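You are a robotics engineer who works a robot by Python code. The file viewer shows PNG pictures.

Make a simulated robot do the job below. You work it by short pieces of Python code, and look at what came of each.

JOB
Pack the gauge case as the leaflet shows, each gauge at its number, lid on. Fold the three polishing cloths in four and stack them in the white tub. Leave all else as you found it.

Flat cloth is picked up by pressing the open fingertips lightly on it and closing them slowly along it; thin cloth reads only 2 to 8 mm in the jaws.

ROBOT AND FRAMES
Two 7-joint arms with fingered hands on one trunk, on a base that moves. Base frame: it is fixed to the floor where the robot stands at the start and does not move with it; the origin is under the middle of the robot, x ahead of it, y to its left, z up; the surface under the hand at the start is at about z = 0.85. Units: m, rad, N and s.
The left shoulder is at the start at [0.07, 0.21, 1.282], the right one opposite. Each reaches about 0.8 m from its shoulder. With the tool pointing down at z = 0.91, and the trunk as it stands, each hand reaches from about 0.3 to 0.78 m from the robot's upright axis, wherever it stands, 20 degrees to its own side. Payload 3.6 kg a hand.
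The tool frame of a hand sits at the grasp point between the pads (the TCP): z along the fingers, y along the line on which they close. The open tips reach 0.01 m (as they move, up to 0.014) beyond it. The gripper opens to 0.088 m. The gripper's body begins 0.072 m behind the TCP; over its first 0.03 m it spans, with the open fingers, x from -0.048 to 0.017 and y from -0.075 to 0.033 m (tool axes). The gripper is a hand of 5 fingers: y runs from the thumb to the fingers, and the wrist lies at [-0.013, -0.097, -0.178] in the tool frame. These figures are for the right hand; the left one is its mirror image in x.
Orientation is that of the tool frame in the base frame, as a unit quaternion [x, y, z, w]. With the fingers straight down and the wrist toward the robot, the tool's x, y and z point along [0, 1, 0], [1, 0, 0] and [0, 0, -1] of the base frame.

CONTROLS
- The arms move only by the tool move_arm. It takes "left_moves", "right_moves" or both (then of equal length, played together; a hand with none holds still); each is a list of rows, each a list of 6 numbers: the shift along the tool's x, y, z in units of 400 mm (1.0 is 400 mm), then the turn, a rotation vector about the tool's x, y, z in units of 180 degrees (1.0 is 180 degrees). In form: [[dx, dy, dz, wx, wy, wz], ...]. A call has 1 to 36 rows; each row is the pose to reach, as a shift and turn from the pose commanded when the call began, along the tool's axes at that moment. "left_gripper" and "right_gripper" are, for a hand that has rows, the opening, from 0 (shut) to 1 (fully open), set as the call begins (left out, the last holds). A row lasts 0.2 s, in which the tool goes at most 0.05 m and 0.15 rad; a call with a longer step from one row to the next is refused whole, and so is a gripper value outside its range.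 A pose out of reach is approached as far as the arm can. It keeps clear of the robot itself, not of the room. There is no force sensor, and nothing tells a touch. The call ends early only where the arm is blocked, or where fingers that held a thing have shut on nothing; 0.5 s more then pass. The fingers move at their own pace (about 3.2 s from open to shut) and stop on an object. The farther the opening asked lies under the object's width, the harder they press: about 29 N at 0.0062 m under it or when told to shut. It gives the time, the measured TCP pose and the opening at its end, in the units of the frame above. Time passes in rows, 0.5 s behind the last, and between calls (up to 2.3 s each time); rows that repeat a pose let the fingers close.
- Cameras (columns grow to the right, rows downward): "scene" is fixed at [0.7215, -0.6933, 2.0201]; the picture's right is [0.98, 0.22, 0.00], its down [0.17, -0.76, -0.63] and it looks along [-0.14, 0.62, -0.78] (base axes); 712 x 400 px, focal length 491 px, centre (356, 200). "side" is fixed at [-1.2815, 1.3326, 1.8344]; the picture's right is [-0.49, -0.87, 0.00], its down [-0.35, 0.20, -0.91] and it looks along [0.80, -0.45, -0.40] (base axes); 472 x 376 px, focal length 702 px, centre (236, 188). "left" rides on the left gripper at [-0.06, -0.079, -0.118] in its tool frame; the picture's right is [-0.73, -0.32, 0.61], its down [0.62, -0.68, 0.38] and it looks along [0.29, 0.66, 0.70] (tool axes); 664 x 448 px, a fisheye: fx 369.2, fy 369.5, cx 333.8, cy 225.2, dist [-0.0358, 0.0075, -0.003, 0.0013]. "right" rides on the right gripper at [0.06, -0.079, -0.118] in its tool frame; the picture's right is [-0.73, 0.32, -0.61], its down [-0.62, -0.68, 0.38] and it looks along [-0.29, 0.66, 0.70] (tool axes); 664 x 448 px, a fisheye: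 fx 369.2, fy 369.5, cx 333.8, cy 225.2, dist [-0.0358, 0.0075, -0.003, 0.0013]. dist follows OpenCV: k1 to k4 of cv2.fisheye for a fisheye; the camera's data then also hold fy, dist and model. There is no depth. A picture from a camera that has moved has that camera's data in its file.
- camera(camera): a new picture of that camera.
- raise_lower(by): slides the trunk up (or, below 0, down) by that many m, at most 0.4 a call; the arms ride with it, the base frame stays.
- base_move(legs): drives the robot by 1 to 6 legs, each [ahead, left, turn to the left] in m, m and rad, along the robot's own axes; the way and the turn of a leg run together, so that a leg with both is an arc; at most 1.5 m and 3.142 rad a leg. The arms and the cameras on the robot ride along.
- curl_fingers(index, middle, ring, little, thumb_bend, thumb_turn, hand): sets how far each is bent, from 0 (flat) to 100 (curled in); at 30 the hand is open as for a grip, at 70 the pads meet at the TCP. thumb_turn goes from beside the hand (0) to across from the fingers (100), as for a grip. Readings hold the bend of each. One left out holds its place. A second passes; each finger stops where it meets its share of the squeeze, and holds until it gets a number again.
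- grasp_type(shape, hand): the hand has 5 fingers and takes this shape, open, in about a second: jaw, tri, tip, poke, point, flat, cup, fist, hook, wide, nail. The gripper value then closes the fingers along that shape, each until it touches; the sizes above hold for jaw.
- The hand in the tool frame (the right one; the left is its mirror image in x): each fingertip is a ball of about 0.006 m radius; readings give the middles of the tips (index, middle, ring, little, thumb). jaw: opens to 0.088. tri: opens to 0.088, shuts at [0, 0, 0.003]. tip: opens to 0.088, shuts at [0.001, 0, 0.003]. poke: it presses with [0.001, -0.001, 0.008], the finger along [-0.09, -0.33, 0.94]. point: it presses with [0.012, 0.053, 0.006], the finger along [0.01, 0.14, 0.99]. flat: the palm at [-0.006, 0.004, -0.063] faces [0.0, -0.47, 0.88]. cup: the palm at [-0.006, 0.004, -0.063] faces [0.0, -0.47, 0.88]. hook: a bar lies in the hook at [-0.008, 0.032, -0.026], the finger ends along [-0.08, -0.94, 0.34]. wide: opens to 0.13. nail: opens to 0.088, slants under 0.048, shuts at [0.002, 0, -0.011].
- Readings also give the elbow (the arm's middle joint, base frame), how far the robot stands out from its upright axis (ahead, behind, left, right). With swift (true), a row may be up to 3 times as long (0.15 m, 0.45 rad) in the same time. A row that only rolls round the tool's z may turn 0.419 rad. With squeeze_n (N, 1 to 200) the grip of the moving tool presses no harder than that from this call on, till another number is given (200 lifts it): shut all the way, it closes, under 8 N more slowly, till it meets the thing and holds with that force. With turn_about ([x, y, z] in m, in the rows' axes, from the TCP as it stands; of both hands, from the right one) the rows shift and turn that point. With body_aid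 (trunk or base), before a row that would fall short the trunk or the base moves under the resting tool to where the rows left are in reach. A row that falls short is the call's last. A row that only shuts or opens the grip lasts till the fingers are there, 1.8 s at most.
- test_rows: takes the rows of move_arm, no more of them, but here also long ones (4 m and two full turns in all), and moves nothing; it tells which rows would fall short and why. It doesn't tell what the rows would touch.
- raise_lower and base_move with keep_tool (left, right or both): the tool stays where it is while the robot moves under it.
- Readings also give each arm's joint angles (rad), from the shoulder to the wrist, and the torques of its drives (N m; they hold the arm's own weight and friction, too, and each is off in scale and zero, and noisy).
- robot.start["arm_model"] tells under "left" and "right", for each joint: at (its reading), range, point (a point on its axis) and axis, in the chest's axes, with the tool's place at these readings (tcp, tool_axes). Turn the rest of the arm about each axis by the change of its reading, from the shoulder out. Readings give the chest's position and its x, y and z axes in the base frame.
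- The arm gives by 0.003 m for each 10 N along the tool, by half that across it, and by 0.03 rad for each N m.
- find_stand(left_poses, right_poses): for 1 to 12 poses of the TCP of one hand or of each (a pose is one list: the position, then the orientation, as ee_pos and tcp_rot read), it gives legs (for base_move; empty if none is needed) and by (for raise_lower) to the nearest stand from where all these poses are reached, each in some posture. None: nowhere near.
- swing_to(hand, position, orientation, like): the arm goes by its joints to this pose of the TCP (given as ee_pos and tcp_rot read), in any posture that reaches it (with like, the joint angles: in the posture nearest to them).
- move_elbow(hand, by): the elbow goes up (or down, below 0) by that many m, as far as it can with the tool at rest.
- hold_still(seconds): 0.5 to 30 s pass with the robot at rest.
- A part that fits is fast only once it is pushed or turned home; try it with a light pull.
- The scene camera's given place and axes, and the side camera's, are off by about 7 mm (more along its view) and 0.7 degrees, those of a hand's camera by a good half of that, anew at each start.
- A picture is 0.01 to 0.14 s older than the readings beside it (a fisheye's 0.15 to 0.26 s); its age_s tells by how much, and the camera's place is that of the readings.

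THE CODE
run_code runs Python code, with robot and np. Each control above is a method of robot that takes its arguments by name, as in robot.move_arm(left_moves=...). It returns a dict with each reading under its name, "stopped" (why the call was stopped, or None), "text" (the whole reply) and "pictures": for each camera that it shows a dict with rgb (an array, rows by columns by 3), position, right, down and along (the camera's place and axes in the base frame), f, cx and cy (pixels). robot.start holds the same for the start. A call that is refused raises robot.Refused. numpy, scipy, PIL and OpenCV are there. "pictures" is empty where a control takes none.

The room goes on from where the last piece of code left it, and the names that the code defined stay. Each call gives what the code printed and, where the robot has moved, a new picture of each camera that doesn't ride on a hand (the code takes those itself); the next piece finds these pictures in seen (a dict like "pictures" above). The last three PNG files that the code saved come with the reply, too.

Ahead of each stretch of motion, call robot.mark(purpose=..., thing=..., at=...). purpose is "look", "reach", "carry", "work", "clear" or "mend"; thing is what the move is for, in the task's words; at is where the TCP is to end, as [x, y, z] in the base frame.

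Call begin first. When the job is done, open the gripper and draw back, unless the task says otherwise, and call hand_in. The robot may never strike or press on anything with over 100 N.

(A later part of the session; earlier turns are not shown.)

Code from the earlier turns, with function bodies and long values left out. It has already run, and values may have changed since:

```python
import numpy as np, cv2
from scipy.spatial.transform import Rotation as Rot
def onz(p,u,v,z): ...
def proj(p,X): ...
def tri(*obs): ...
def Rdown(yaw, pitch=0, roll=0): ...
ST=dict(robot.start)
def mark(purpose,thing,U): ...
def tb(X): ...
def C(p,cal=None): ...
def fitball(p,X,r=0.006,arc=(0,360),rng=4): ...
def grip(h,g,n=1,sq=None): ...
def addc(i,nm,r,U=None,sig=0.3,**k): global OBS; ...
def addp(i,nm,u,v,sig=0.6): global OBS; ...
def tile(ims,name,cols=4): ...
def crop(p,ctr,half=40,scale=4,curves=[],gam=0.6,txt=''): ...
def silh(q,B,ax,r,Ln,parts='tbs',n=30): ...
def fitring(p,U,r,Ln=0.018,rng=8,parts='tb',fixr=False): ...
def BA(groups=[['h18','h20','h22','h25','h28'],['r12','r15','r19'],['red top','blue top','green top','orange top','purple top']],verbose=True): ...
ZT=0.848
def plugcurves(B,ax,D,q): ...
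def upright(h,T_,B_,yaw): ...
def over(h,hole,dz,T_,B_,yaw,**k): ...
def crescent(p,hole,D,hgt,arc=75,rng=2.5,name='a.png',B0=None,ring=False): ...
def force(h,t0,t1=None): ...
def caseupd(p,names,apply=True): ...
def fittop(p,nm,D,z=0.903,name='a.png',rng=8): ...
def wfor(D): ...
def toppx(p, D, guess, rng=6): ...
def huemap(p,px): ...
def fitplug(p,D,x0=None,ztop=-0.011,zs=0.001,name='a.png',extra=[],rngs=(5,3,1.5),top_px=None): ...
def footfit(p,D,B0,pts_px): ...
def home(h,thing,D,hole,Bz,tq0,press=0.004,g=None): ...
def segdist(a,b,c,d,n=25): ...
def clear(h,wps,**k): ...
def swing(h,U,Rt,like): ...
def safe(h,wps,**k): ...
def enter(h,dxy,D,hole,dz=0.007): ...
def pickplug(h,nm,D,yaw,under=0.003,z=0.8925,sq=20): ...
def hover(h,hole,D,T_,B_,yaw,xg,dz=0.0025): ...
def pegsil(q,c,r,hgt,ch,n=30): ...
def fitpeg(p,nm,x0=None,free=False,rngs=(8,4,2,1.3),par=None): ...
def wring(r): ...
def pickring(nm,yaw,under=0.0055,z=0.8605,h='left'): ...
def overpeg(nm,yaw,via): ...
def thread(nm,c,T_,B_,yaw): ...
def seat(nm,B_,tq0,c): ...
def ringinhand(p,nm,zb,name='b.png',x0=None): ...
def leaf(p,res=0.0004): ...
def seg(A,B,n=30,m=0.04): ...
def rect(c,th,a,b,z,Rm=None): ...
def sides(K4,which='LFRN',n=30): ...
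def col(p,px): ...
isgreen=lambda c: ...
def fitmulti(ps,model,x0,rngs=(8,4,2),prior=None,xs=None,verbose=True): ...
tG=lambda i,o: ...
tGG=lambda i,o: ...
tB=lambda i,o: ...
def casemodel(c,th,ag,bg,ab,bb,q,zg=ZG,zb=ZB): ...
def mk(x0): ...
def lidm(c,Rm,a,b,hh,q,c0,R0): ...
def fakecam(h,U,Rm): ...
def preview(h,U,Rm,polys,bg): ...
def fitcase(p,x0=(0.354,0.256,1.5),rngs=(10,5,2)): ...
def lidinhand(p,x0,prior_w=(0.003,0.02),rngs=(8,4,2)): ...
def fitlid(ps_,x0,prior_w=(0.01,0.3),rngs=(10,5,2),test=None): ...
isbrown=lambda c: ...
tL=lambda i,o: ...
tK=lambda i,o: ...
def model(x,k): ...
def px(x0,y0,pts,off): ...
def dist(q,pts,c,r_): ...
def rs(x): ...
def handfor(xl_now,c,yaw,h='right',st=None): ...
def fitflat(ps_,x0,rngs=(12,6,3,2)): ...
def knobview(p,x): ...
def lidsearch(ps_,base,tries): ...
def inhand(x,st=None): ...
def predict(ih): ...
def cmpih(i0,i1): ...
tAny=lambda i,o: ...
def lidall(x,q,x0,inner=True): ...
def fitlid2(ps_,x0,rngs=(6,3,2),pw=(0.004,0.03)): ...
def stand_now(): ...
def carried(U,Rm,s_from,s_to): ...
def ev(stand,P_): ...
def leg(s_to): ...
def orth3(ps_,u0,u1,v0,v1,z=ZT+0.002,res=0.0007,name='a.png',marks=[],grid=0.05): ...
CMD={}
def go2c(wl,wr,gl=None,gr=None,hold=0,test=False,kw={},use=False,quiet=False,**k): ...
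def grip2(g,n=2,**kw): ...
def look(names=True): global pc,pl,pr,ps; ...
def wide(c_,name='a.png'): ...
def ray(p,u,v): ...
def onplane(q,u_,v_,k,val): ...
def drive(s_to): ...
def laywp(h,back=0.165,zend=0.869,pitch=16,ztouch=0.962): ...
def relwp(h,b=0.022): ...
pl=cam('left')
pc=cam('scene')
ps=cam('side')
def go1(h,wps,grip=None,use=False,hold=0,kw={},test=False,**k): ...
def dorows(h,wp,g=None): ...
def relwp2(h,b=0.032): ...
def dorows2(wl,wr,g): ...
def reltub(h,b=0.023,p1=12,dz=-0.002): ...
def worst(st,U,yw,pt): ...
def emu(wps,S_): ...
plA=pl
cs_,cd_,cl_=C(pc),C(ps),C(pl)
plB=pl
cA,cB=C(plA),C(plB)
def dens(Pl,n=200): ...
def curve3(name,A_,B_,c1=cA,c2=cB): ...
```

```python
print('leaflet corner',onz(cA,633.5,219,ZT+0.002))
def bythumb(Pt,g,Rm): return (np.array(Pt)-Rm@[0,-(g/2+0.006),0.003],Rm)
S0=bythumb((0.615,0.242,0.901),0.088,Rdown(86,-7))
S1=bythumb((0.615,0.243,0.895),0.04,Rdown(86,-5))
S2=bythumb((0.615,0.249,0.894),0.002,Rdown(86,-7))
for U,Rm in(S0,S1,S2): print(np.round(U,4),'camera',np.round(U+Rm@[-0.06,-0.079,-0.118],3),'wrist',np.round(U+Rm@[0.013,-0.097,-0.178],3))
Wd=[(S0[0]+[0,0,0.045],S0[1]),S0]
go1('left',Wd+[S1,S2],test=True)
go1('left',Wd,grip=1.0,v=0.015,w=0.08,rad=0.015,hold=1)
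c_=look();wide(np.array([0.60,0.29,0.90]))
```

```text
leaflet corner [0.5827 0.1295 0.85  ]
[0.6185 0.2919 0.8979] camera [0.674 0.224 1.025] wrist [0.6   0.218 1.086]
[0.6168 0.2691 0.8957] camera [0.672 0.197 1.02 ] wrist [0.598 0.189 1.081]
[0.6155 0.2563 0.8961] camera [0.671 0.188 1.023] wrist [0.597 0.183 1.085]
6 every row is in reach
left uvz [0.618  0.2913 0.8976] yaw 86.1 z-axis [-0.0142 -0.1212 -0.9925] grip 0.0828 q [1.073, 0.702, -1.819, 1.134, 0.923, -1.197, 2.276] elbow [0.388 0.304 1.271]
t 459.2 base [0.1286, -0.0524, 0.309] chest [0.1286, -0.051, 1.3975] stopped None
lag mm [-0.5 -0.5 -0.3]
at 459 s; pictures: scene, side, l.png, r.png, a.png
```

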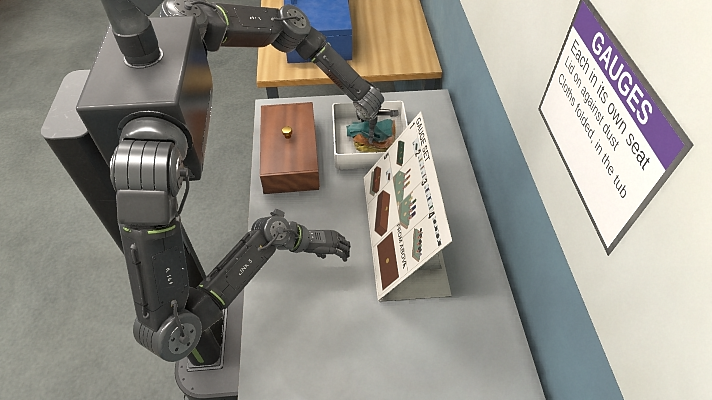

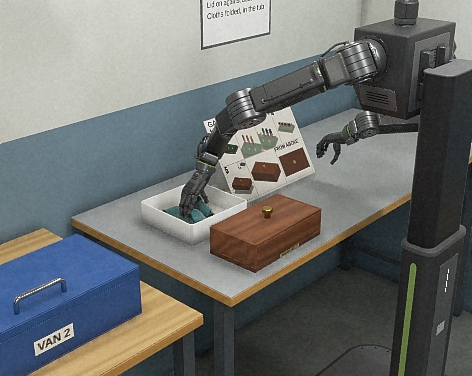

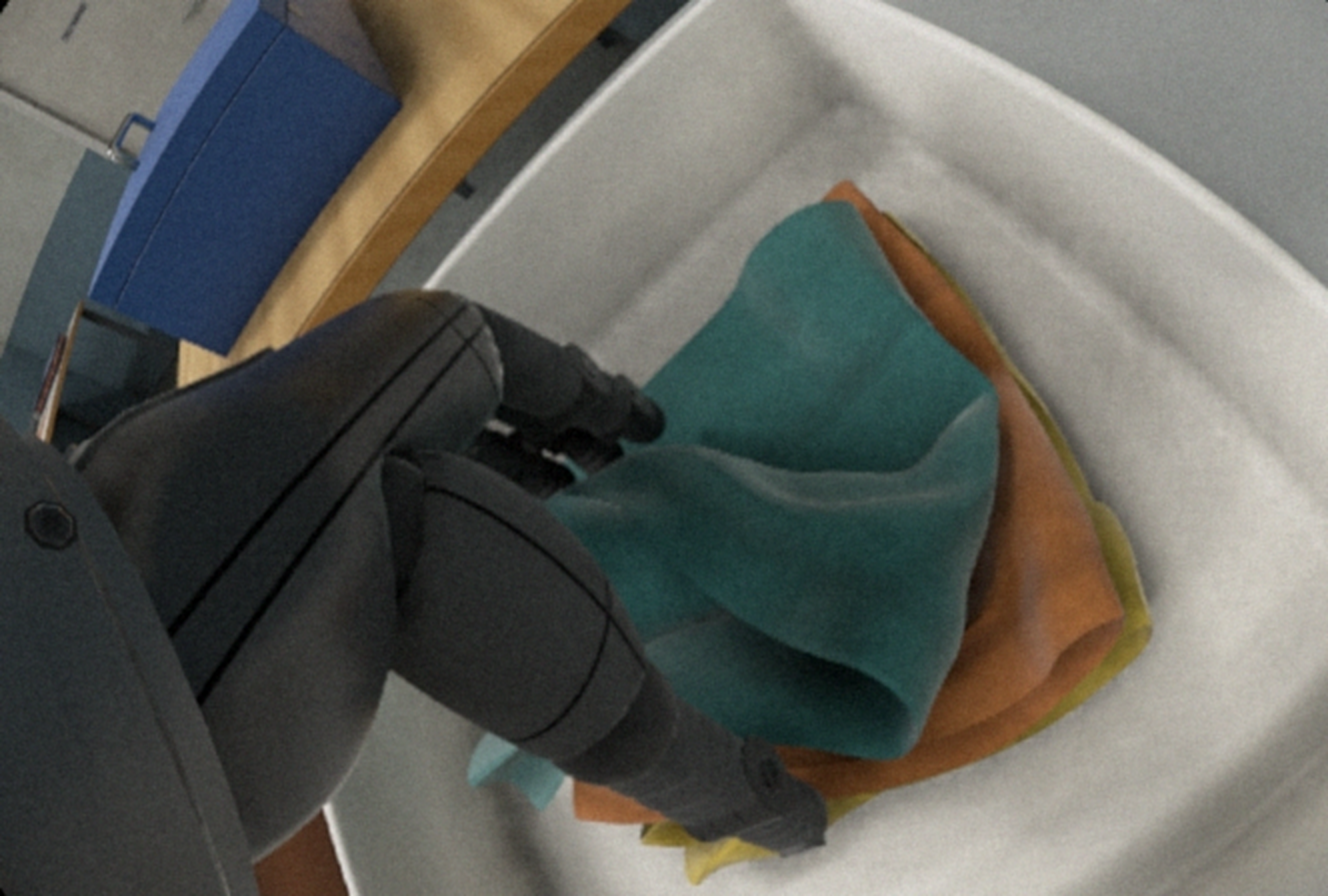

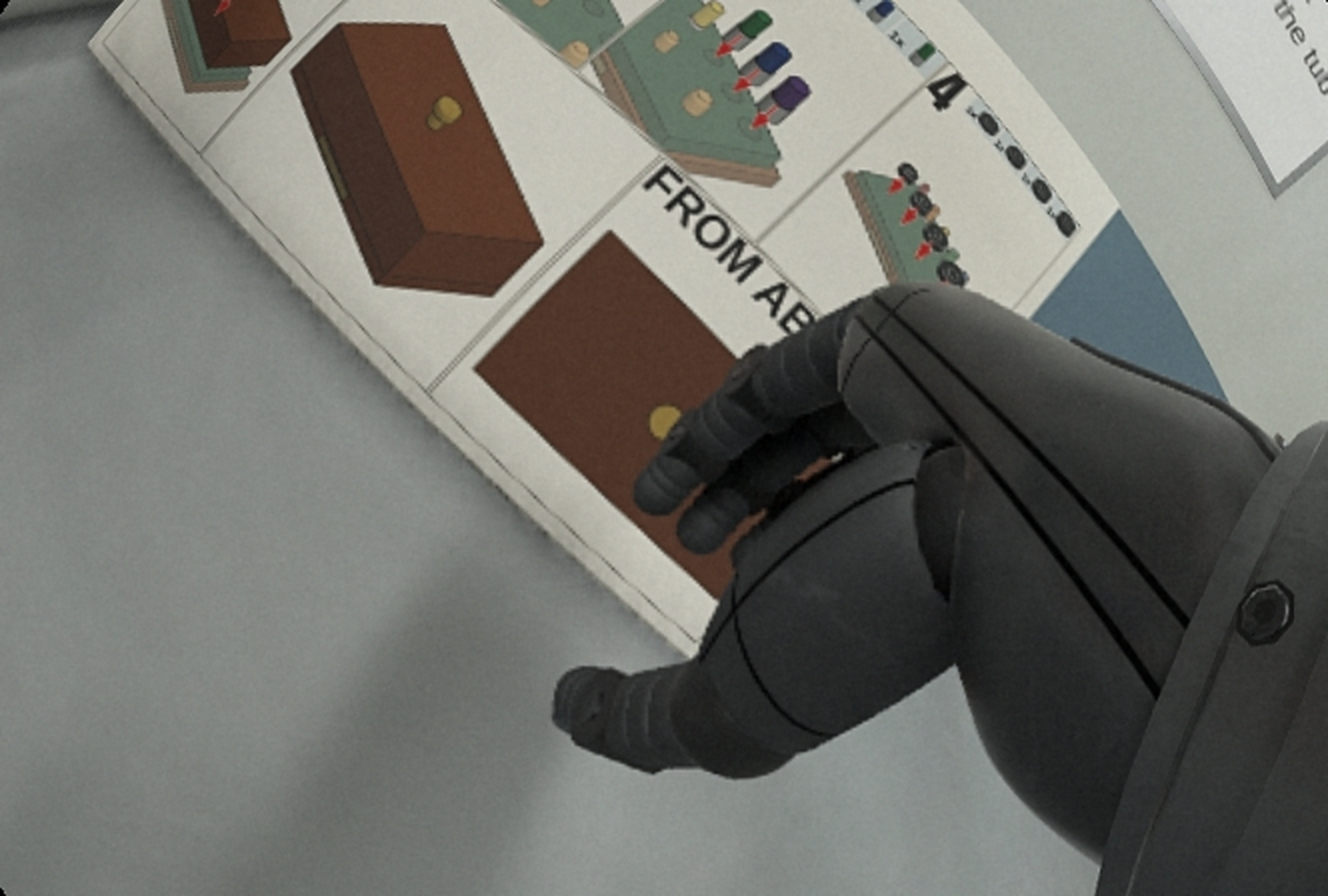

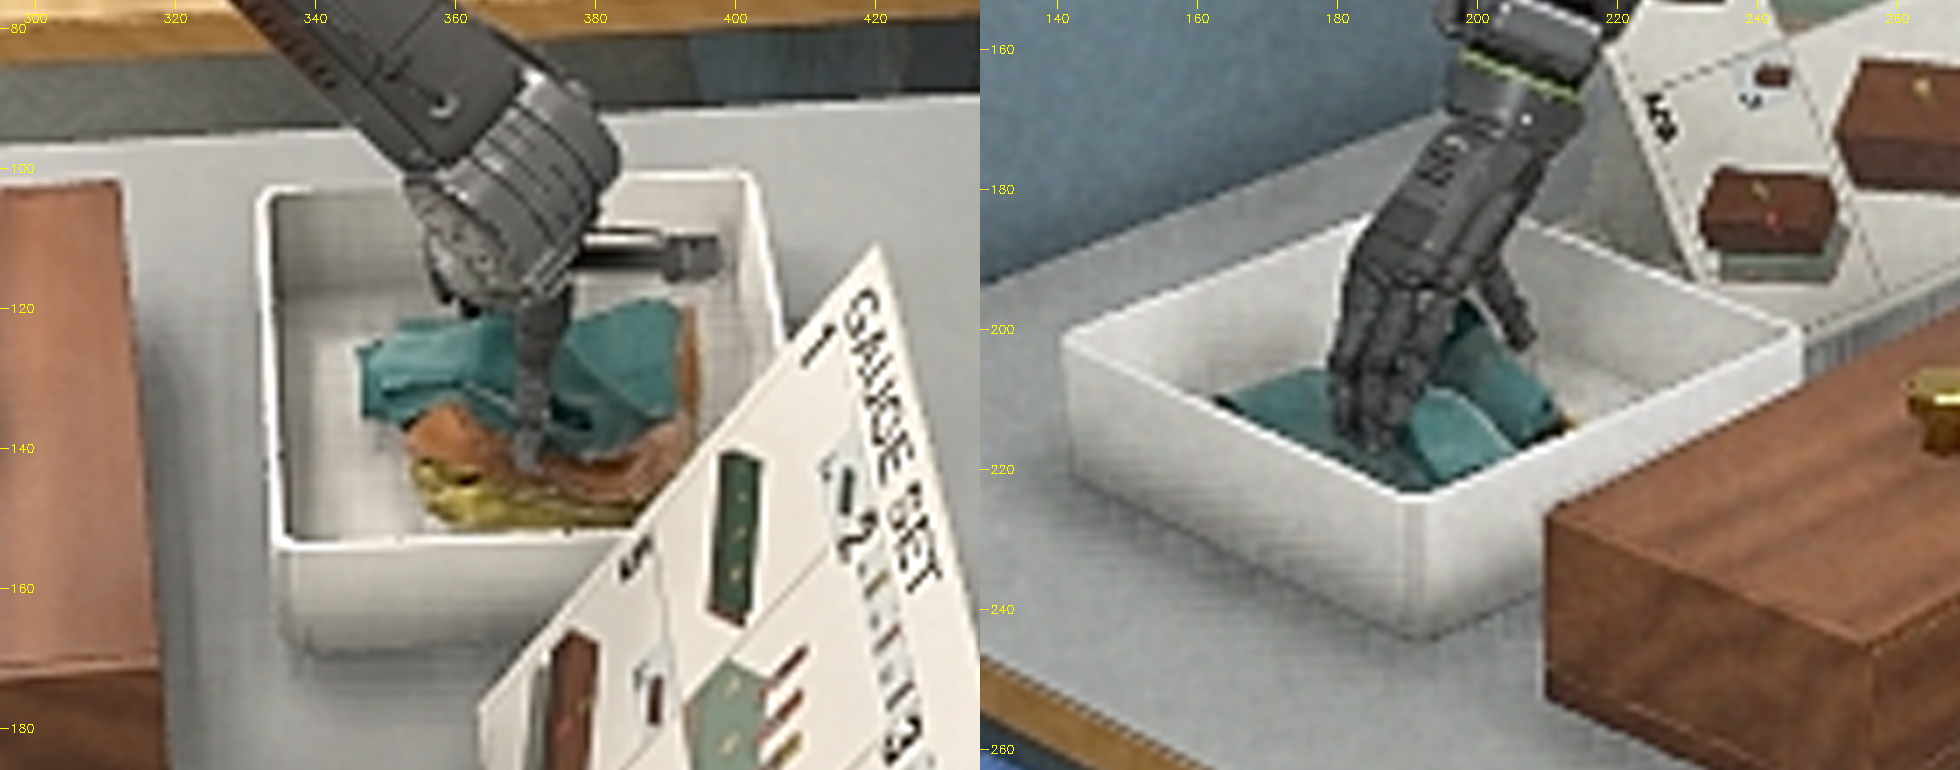

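```python
def lerp(A_,B_,ts):
    r_=Rot.from_matrix(A_[1].T@B_[1]).as_rotvec()
    return [(A_[0]+(B_[0]-A_[0])*t,A_[1]@Rot.from_rotvec(r_*t).as_matrix()) for t in ts]
dorows('left',lerp(CMD['left'],S1,np.linspace(0,1,9)[1:]),0.04)
print(ST['left_fingertips'])
c_=look();wide(np.array([0.60,0.29,0.90]))
```

```text
left uvz [0.616  0.2682 0.8952] yaw 86.1 z-axis [-0.0124 -0.0892 -0.9959] grip 0.0186 q [1.066, 0.658, -1.82, 1.154, 0.888, -1.257, 2.339] elbow [0.394 0.293 1.266]
t 461.3 base [0.1286, -0.0524, 0.309] chest [0.1286, -0.0511, 1.3975] stopped None
[[-0.0051, 0.0164, 0.003], [0.0091, 0.0176, 0.0036], [0.0232, 0.0109, 0.0005], [0.0358, 0.0149, -0.0102], [-0.0001, -0.0082, 0.0009]]
at 461 s; pictures: scene, side, l.png, r.png, a.png
```

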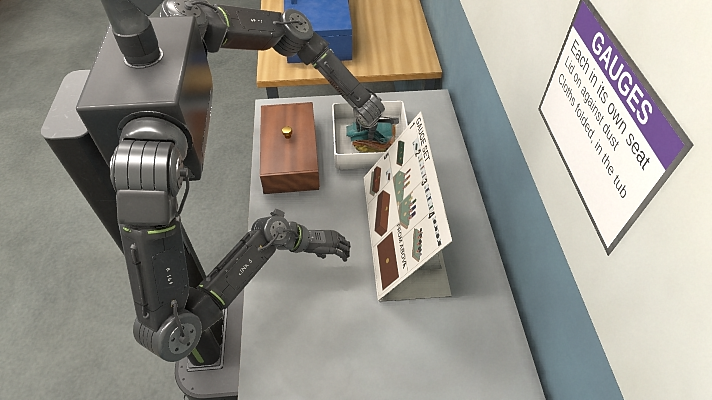

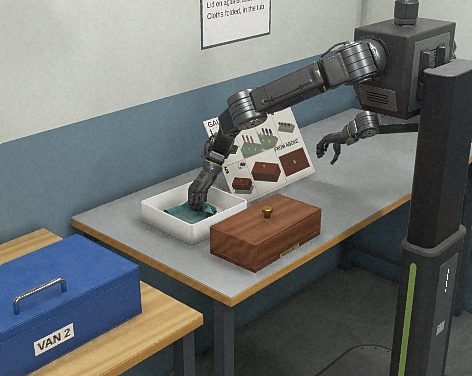

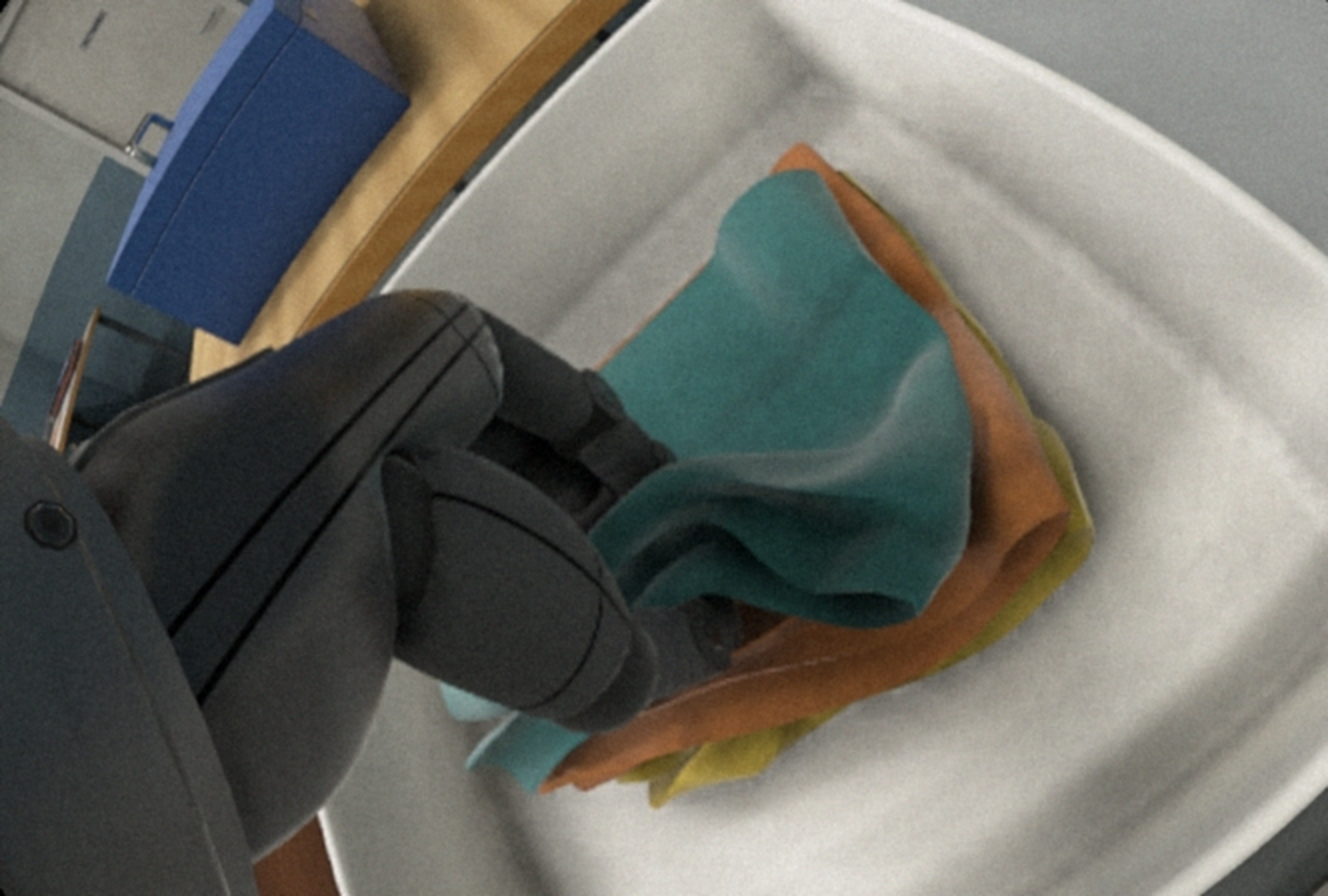

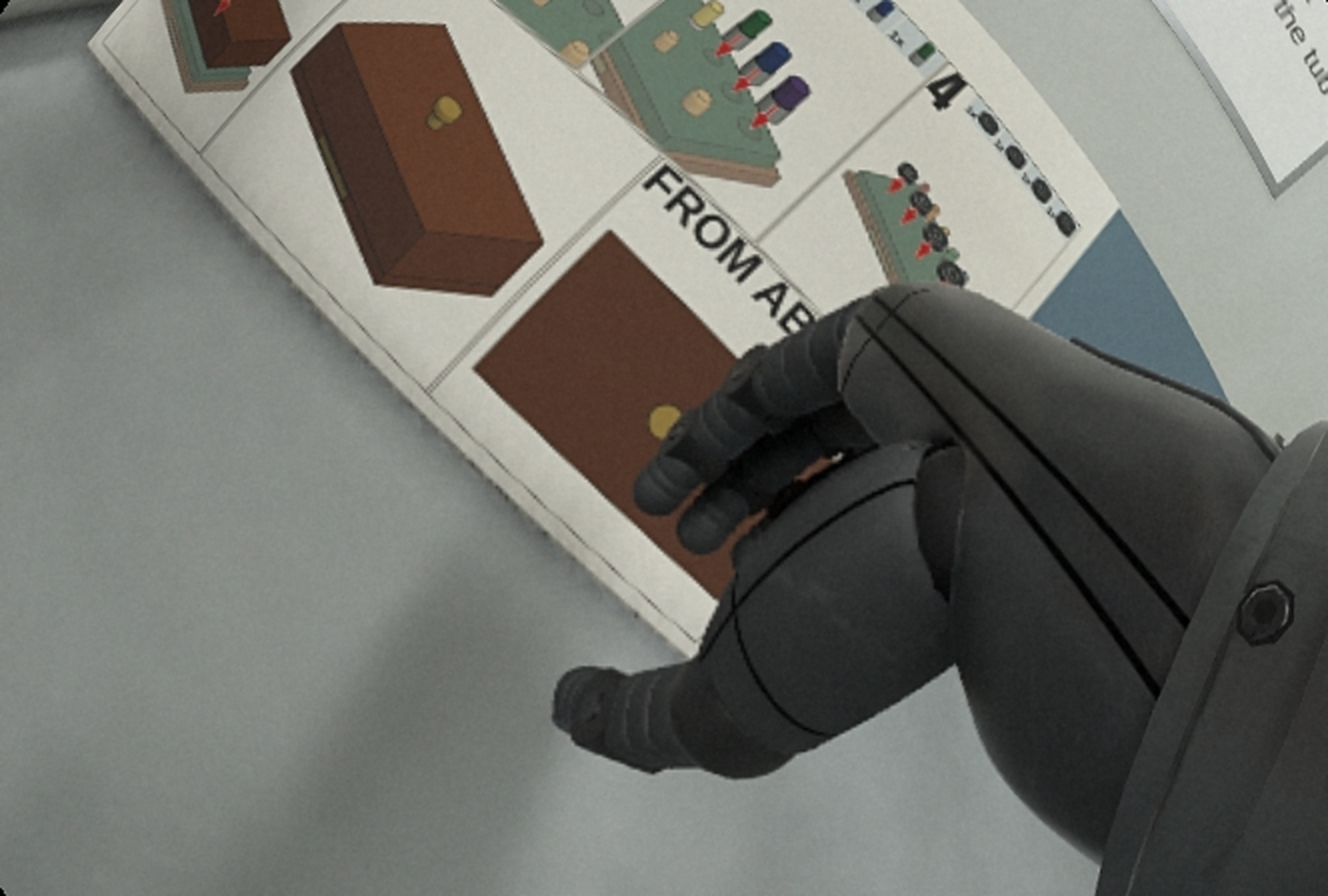

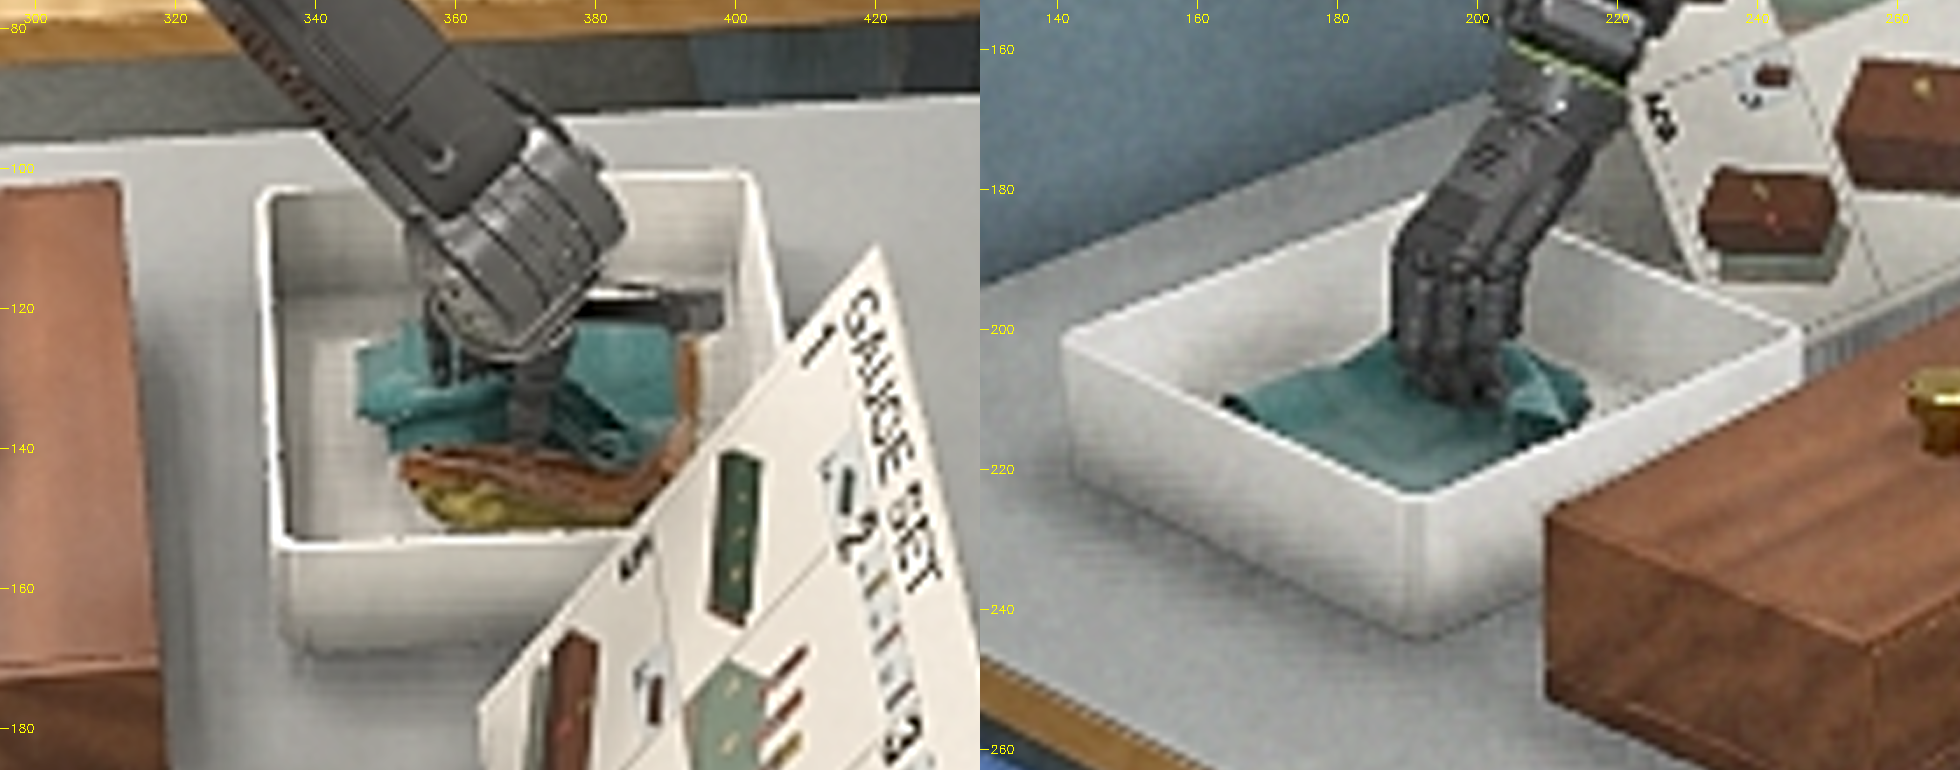

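```python
grip('left',0,n=1)
a,Rm=CMD['left']
go1('left',[(a+[0,0.004,0.035],Rm)],use=True,v=0.012,hold=1)
print(ST['left_fingertips'])
c_=look();wide(np.array([0.60,0.29,0.90]))
```

```text
t 462.4 grip 0.0105 tips [[-0.0095, 0.0132, 0.0031], [0.0093, 0.012, 0.0017], [-0.0032, 0.0009, -0.0014]] stopped None [0.6161 0.2683 0.8952]
left uvz [0.6163 0.2724 0.9303] yaw 86.1 z-axis [-0.0124 -0.0892 -0.9959] grip 0.0063 q [1.189, 0.724, -1.909, 1.29, 0.949, -1.295, 2.368] elbow [0.396 0.31  1.295]
t 464.4 base [0.1286, -0.0524, 0.309] chest [0.1286, -0.0511, 1.3964] stopped None
lag mm [-0.5 -0.7 -0.4]
[[-0.0116, 0.0101, 0.0026], [0.009, 0.0133, 0.0027], [0.0229, 0.007, -0.0001], [0.0357, 0.008, -0.01], [-0.0015, 0.003, -0.0009]]
at 465 s; pictures: scene, side, l.png, r.png, a.png
```

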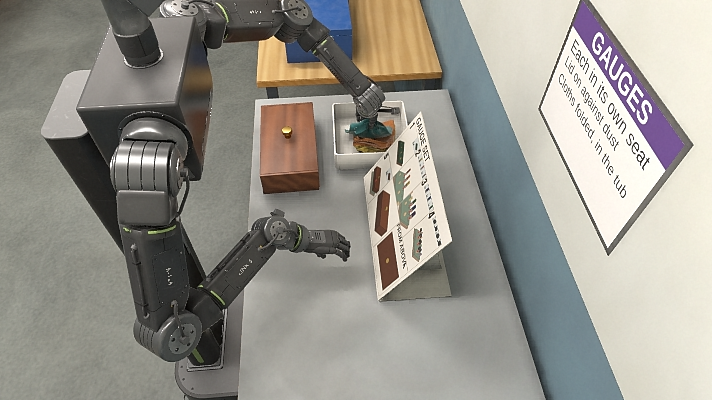

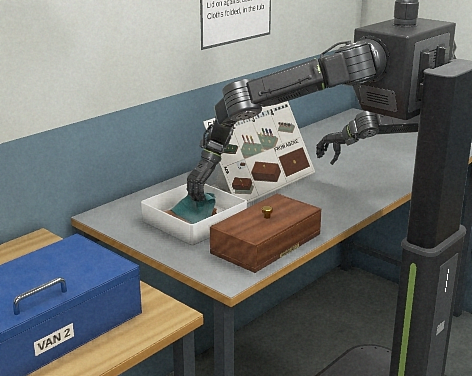

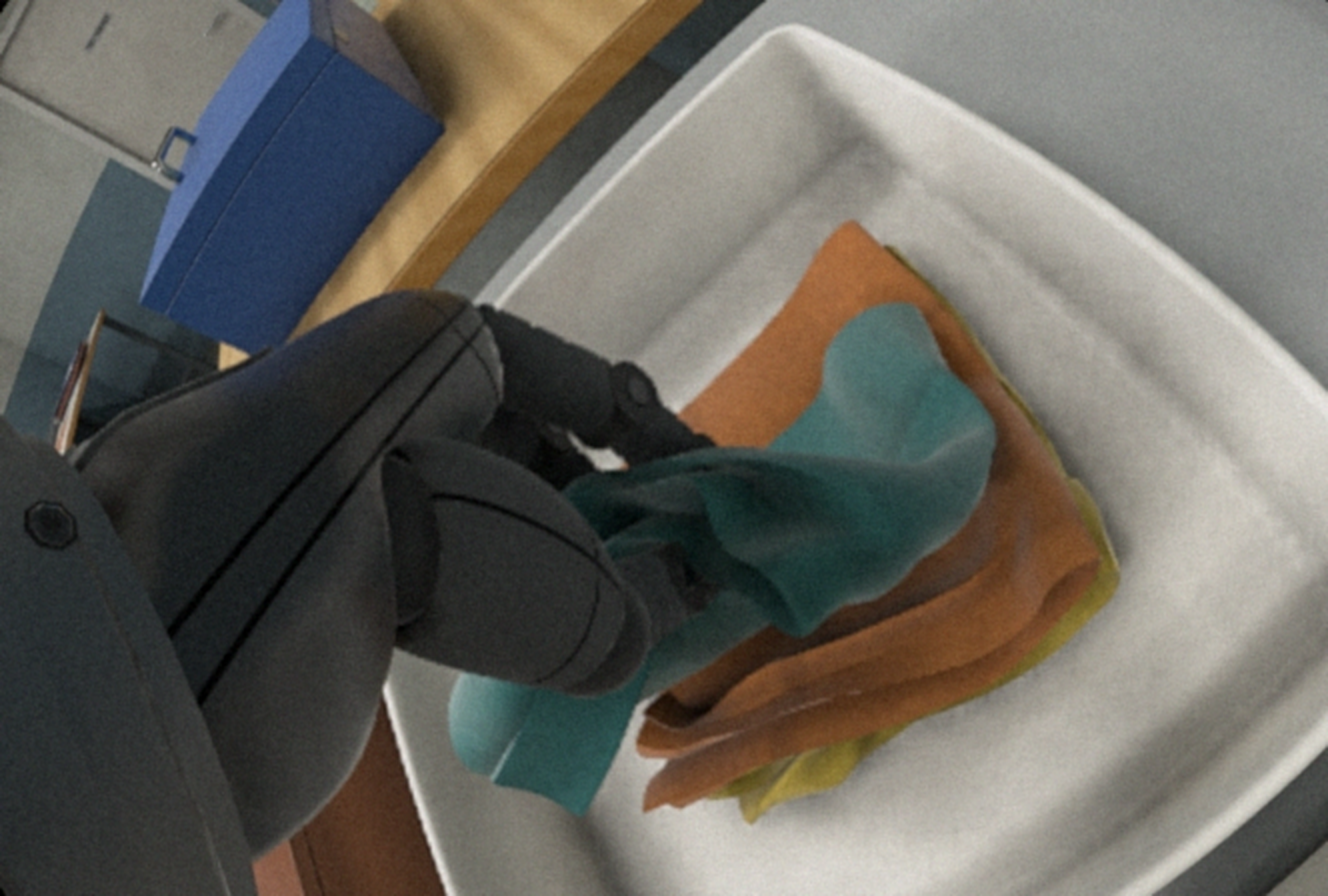

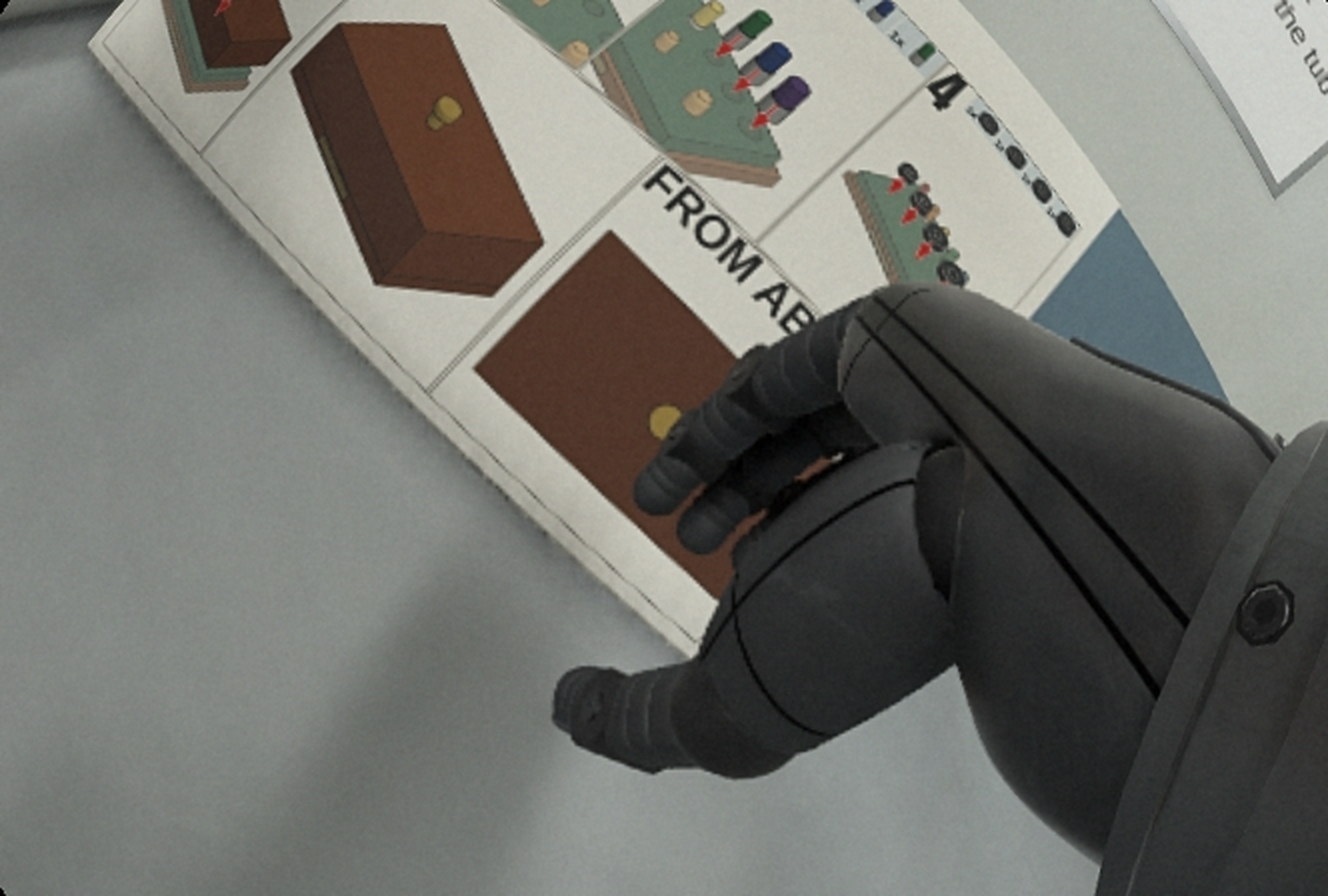

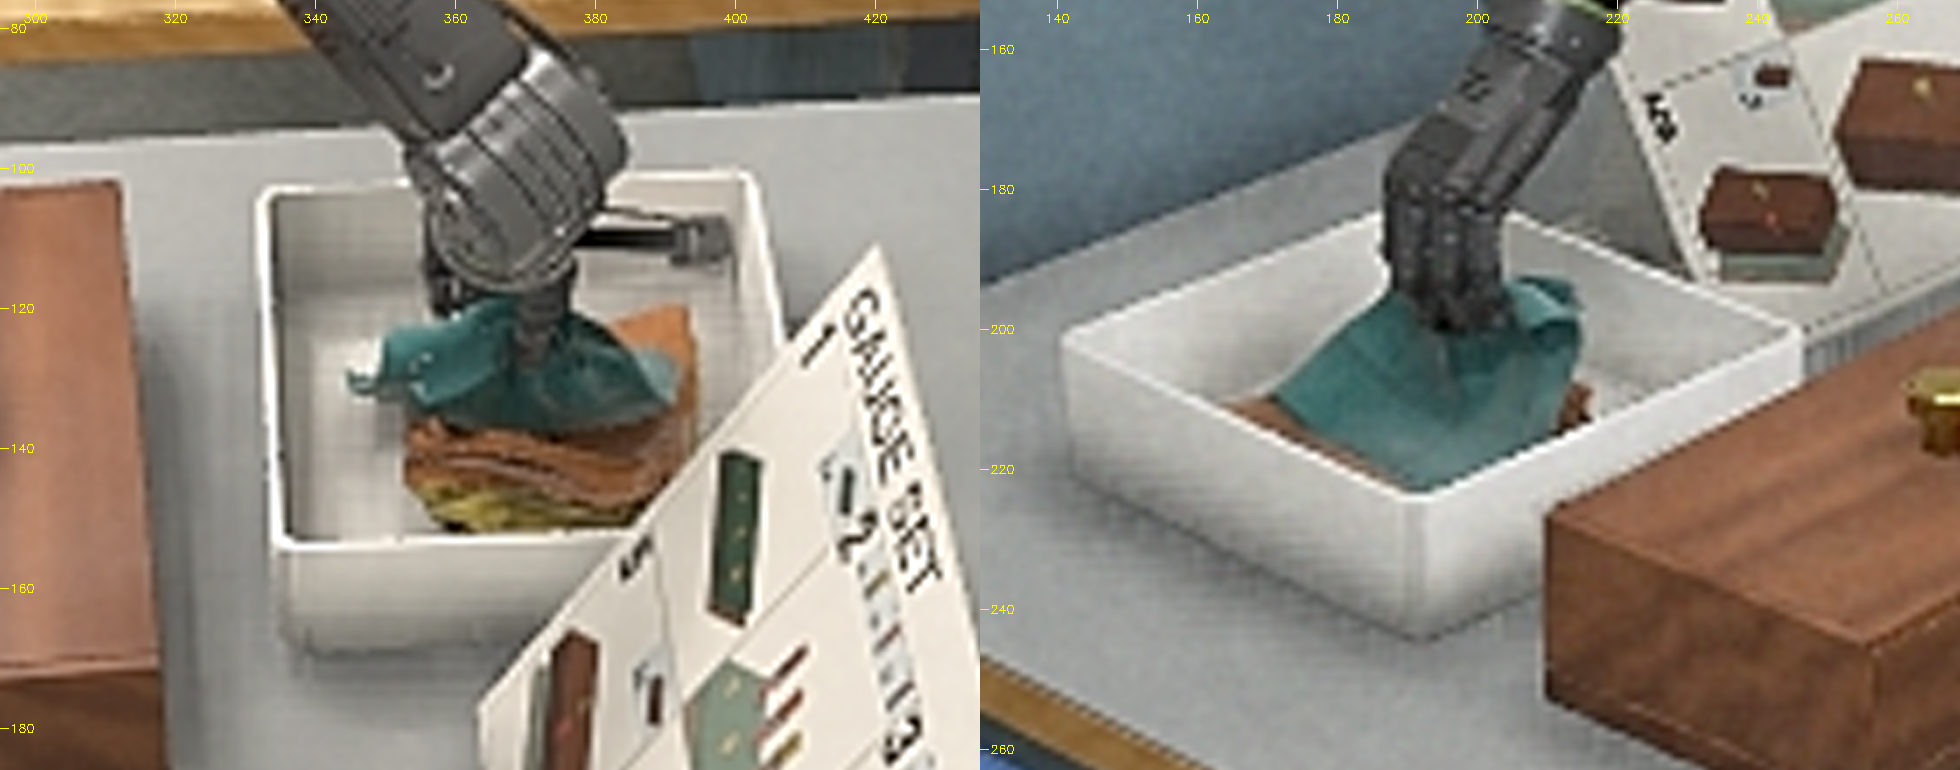

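```python
W=[((0.614,0.295,0.975),Rdown(84,-8)),((0.605,0.30,1.025),Rdown(70,-8)),((0.55,0.298,1.065),Rdown(35,-2)),((0.478,0.296,1.065),Rdown(0,3))]
go1('left',W,use=True,test=True,v=0.02,w=0.11)
go1('left',W,use=True,v=0.02,w=0.11,hold=1)
print(ST['left_fingertips'])
c_=look();wide(np.array([0.55,0.29,0.95]))
```

```text
18 every row is in reach
left uvz [0.478  0.296  1.0658] yaw 0.2 z-axis [ 0.0468 -0.0026 -0.9989] grip 0.0063 q [1.415, 1.703, -2.04, 2.239, 0.463, -0.607, 1.117] elbow [0.151 0.432 1.386]
t 468.6 base [0.1286, -0.0524, 0.309] chest [0.1268, -0.0509, 1.397] stopped None
lag mm [ 0.  -0.   0.8]
[[-0.0116, 0.0101, 0.0026], [0.009, 0.0133, 0.0027], [0.0229, 0.007, -0.0001], [0.0357, 0.008, -0.01], [-0.0015, 0.0046, -0.0018]]
at 469 s; pictures: scene, side, l.png, r.png, a.png
```

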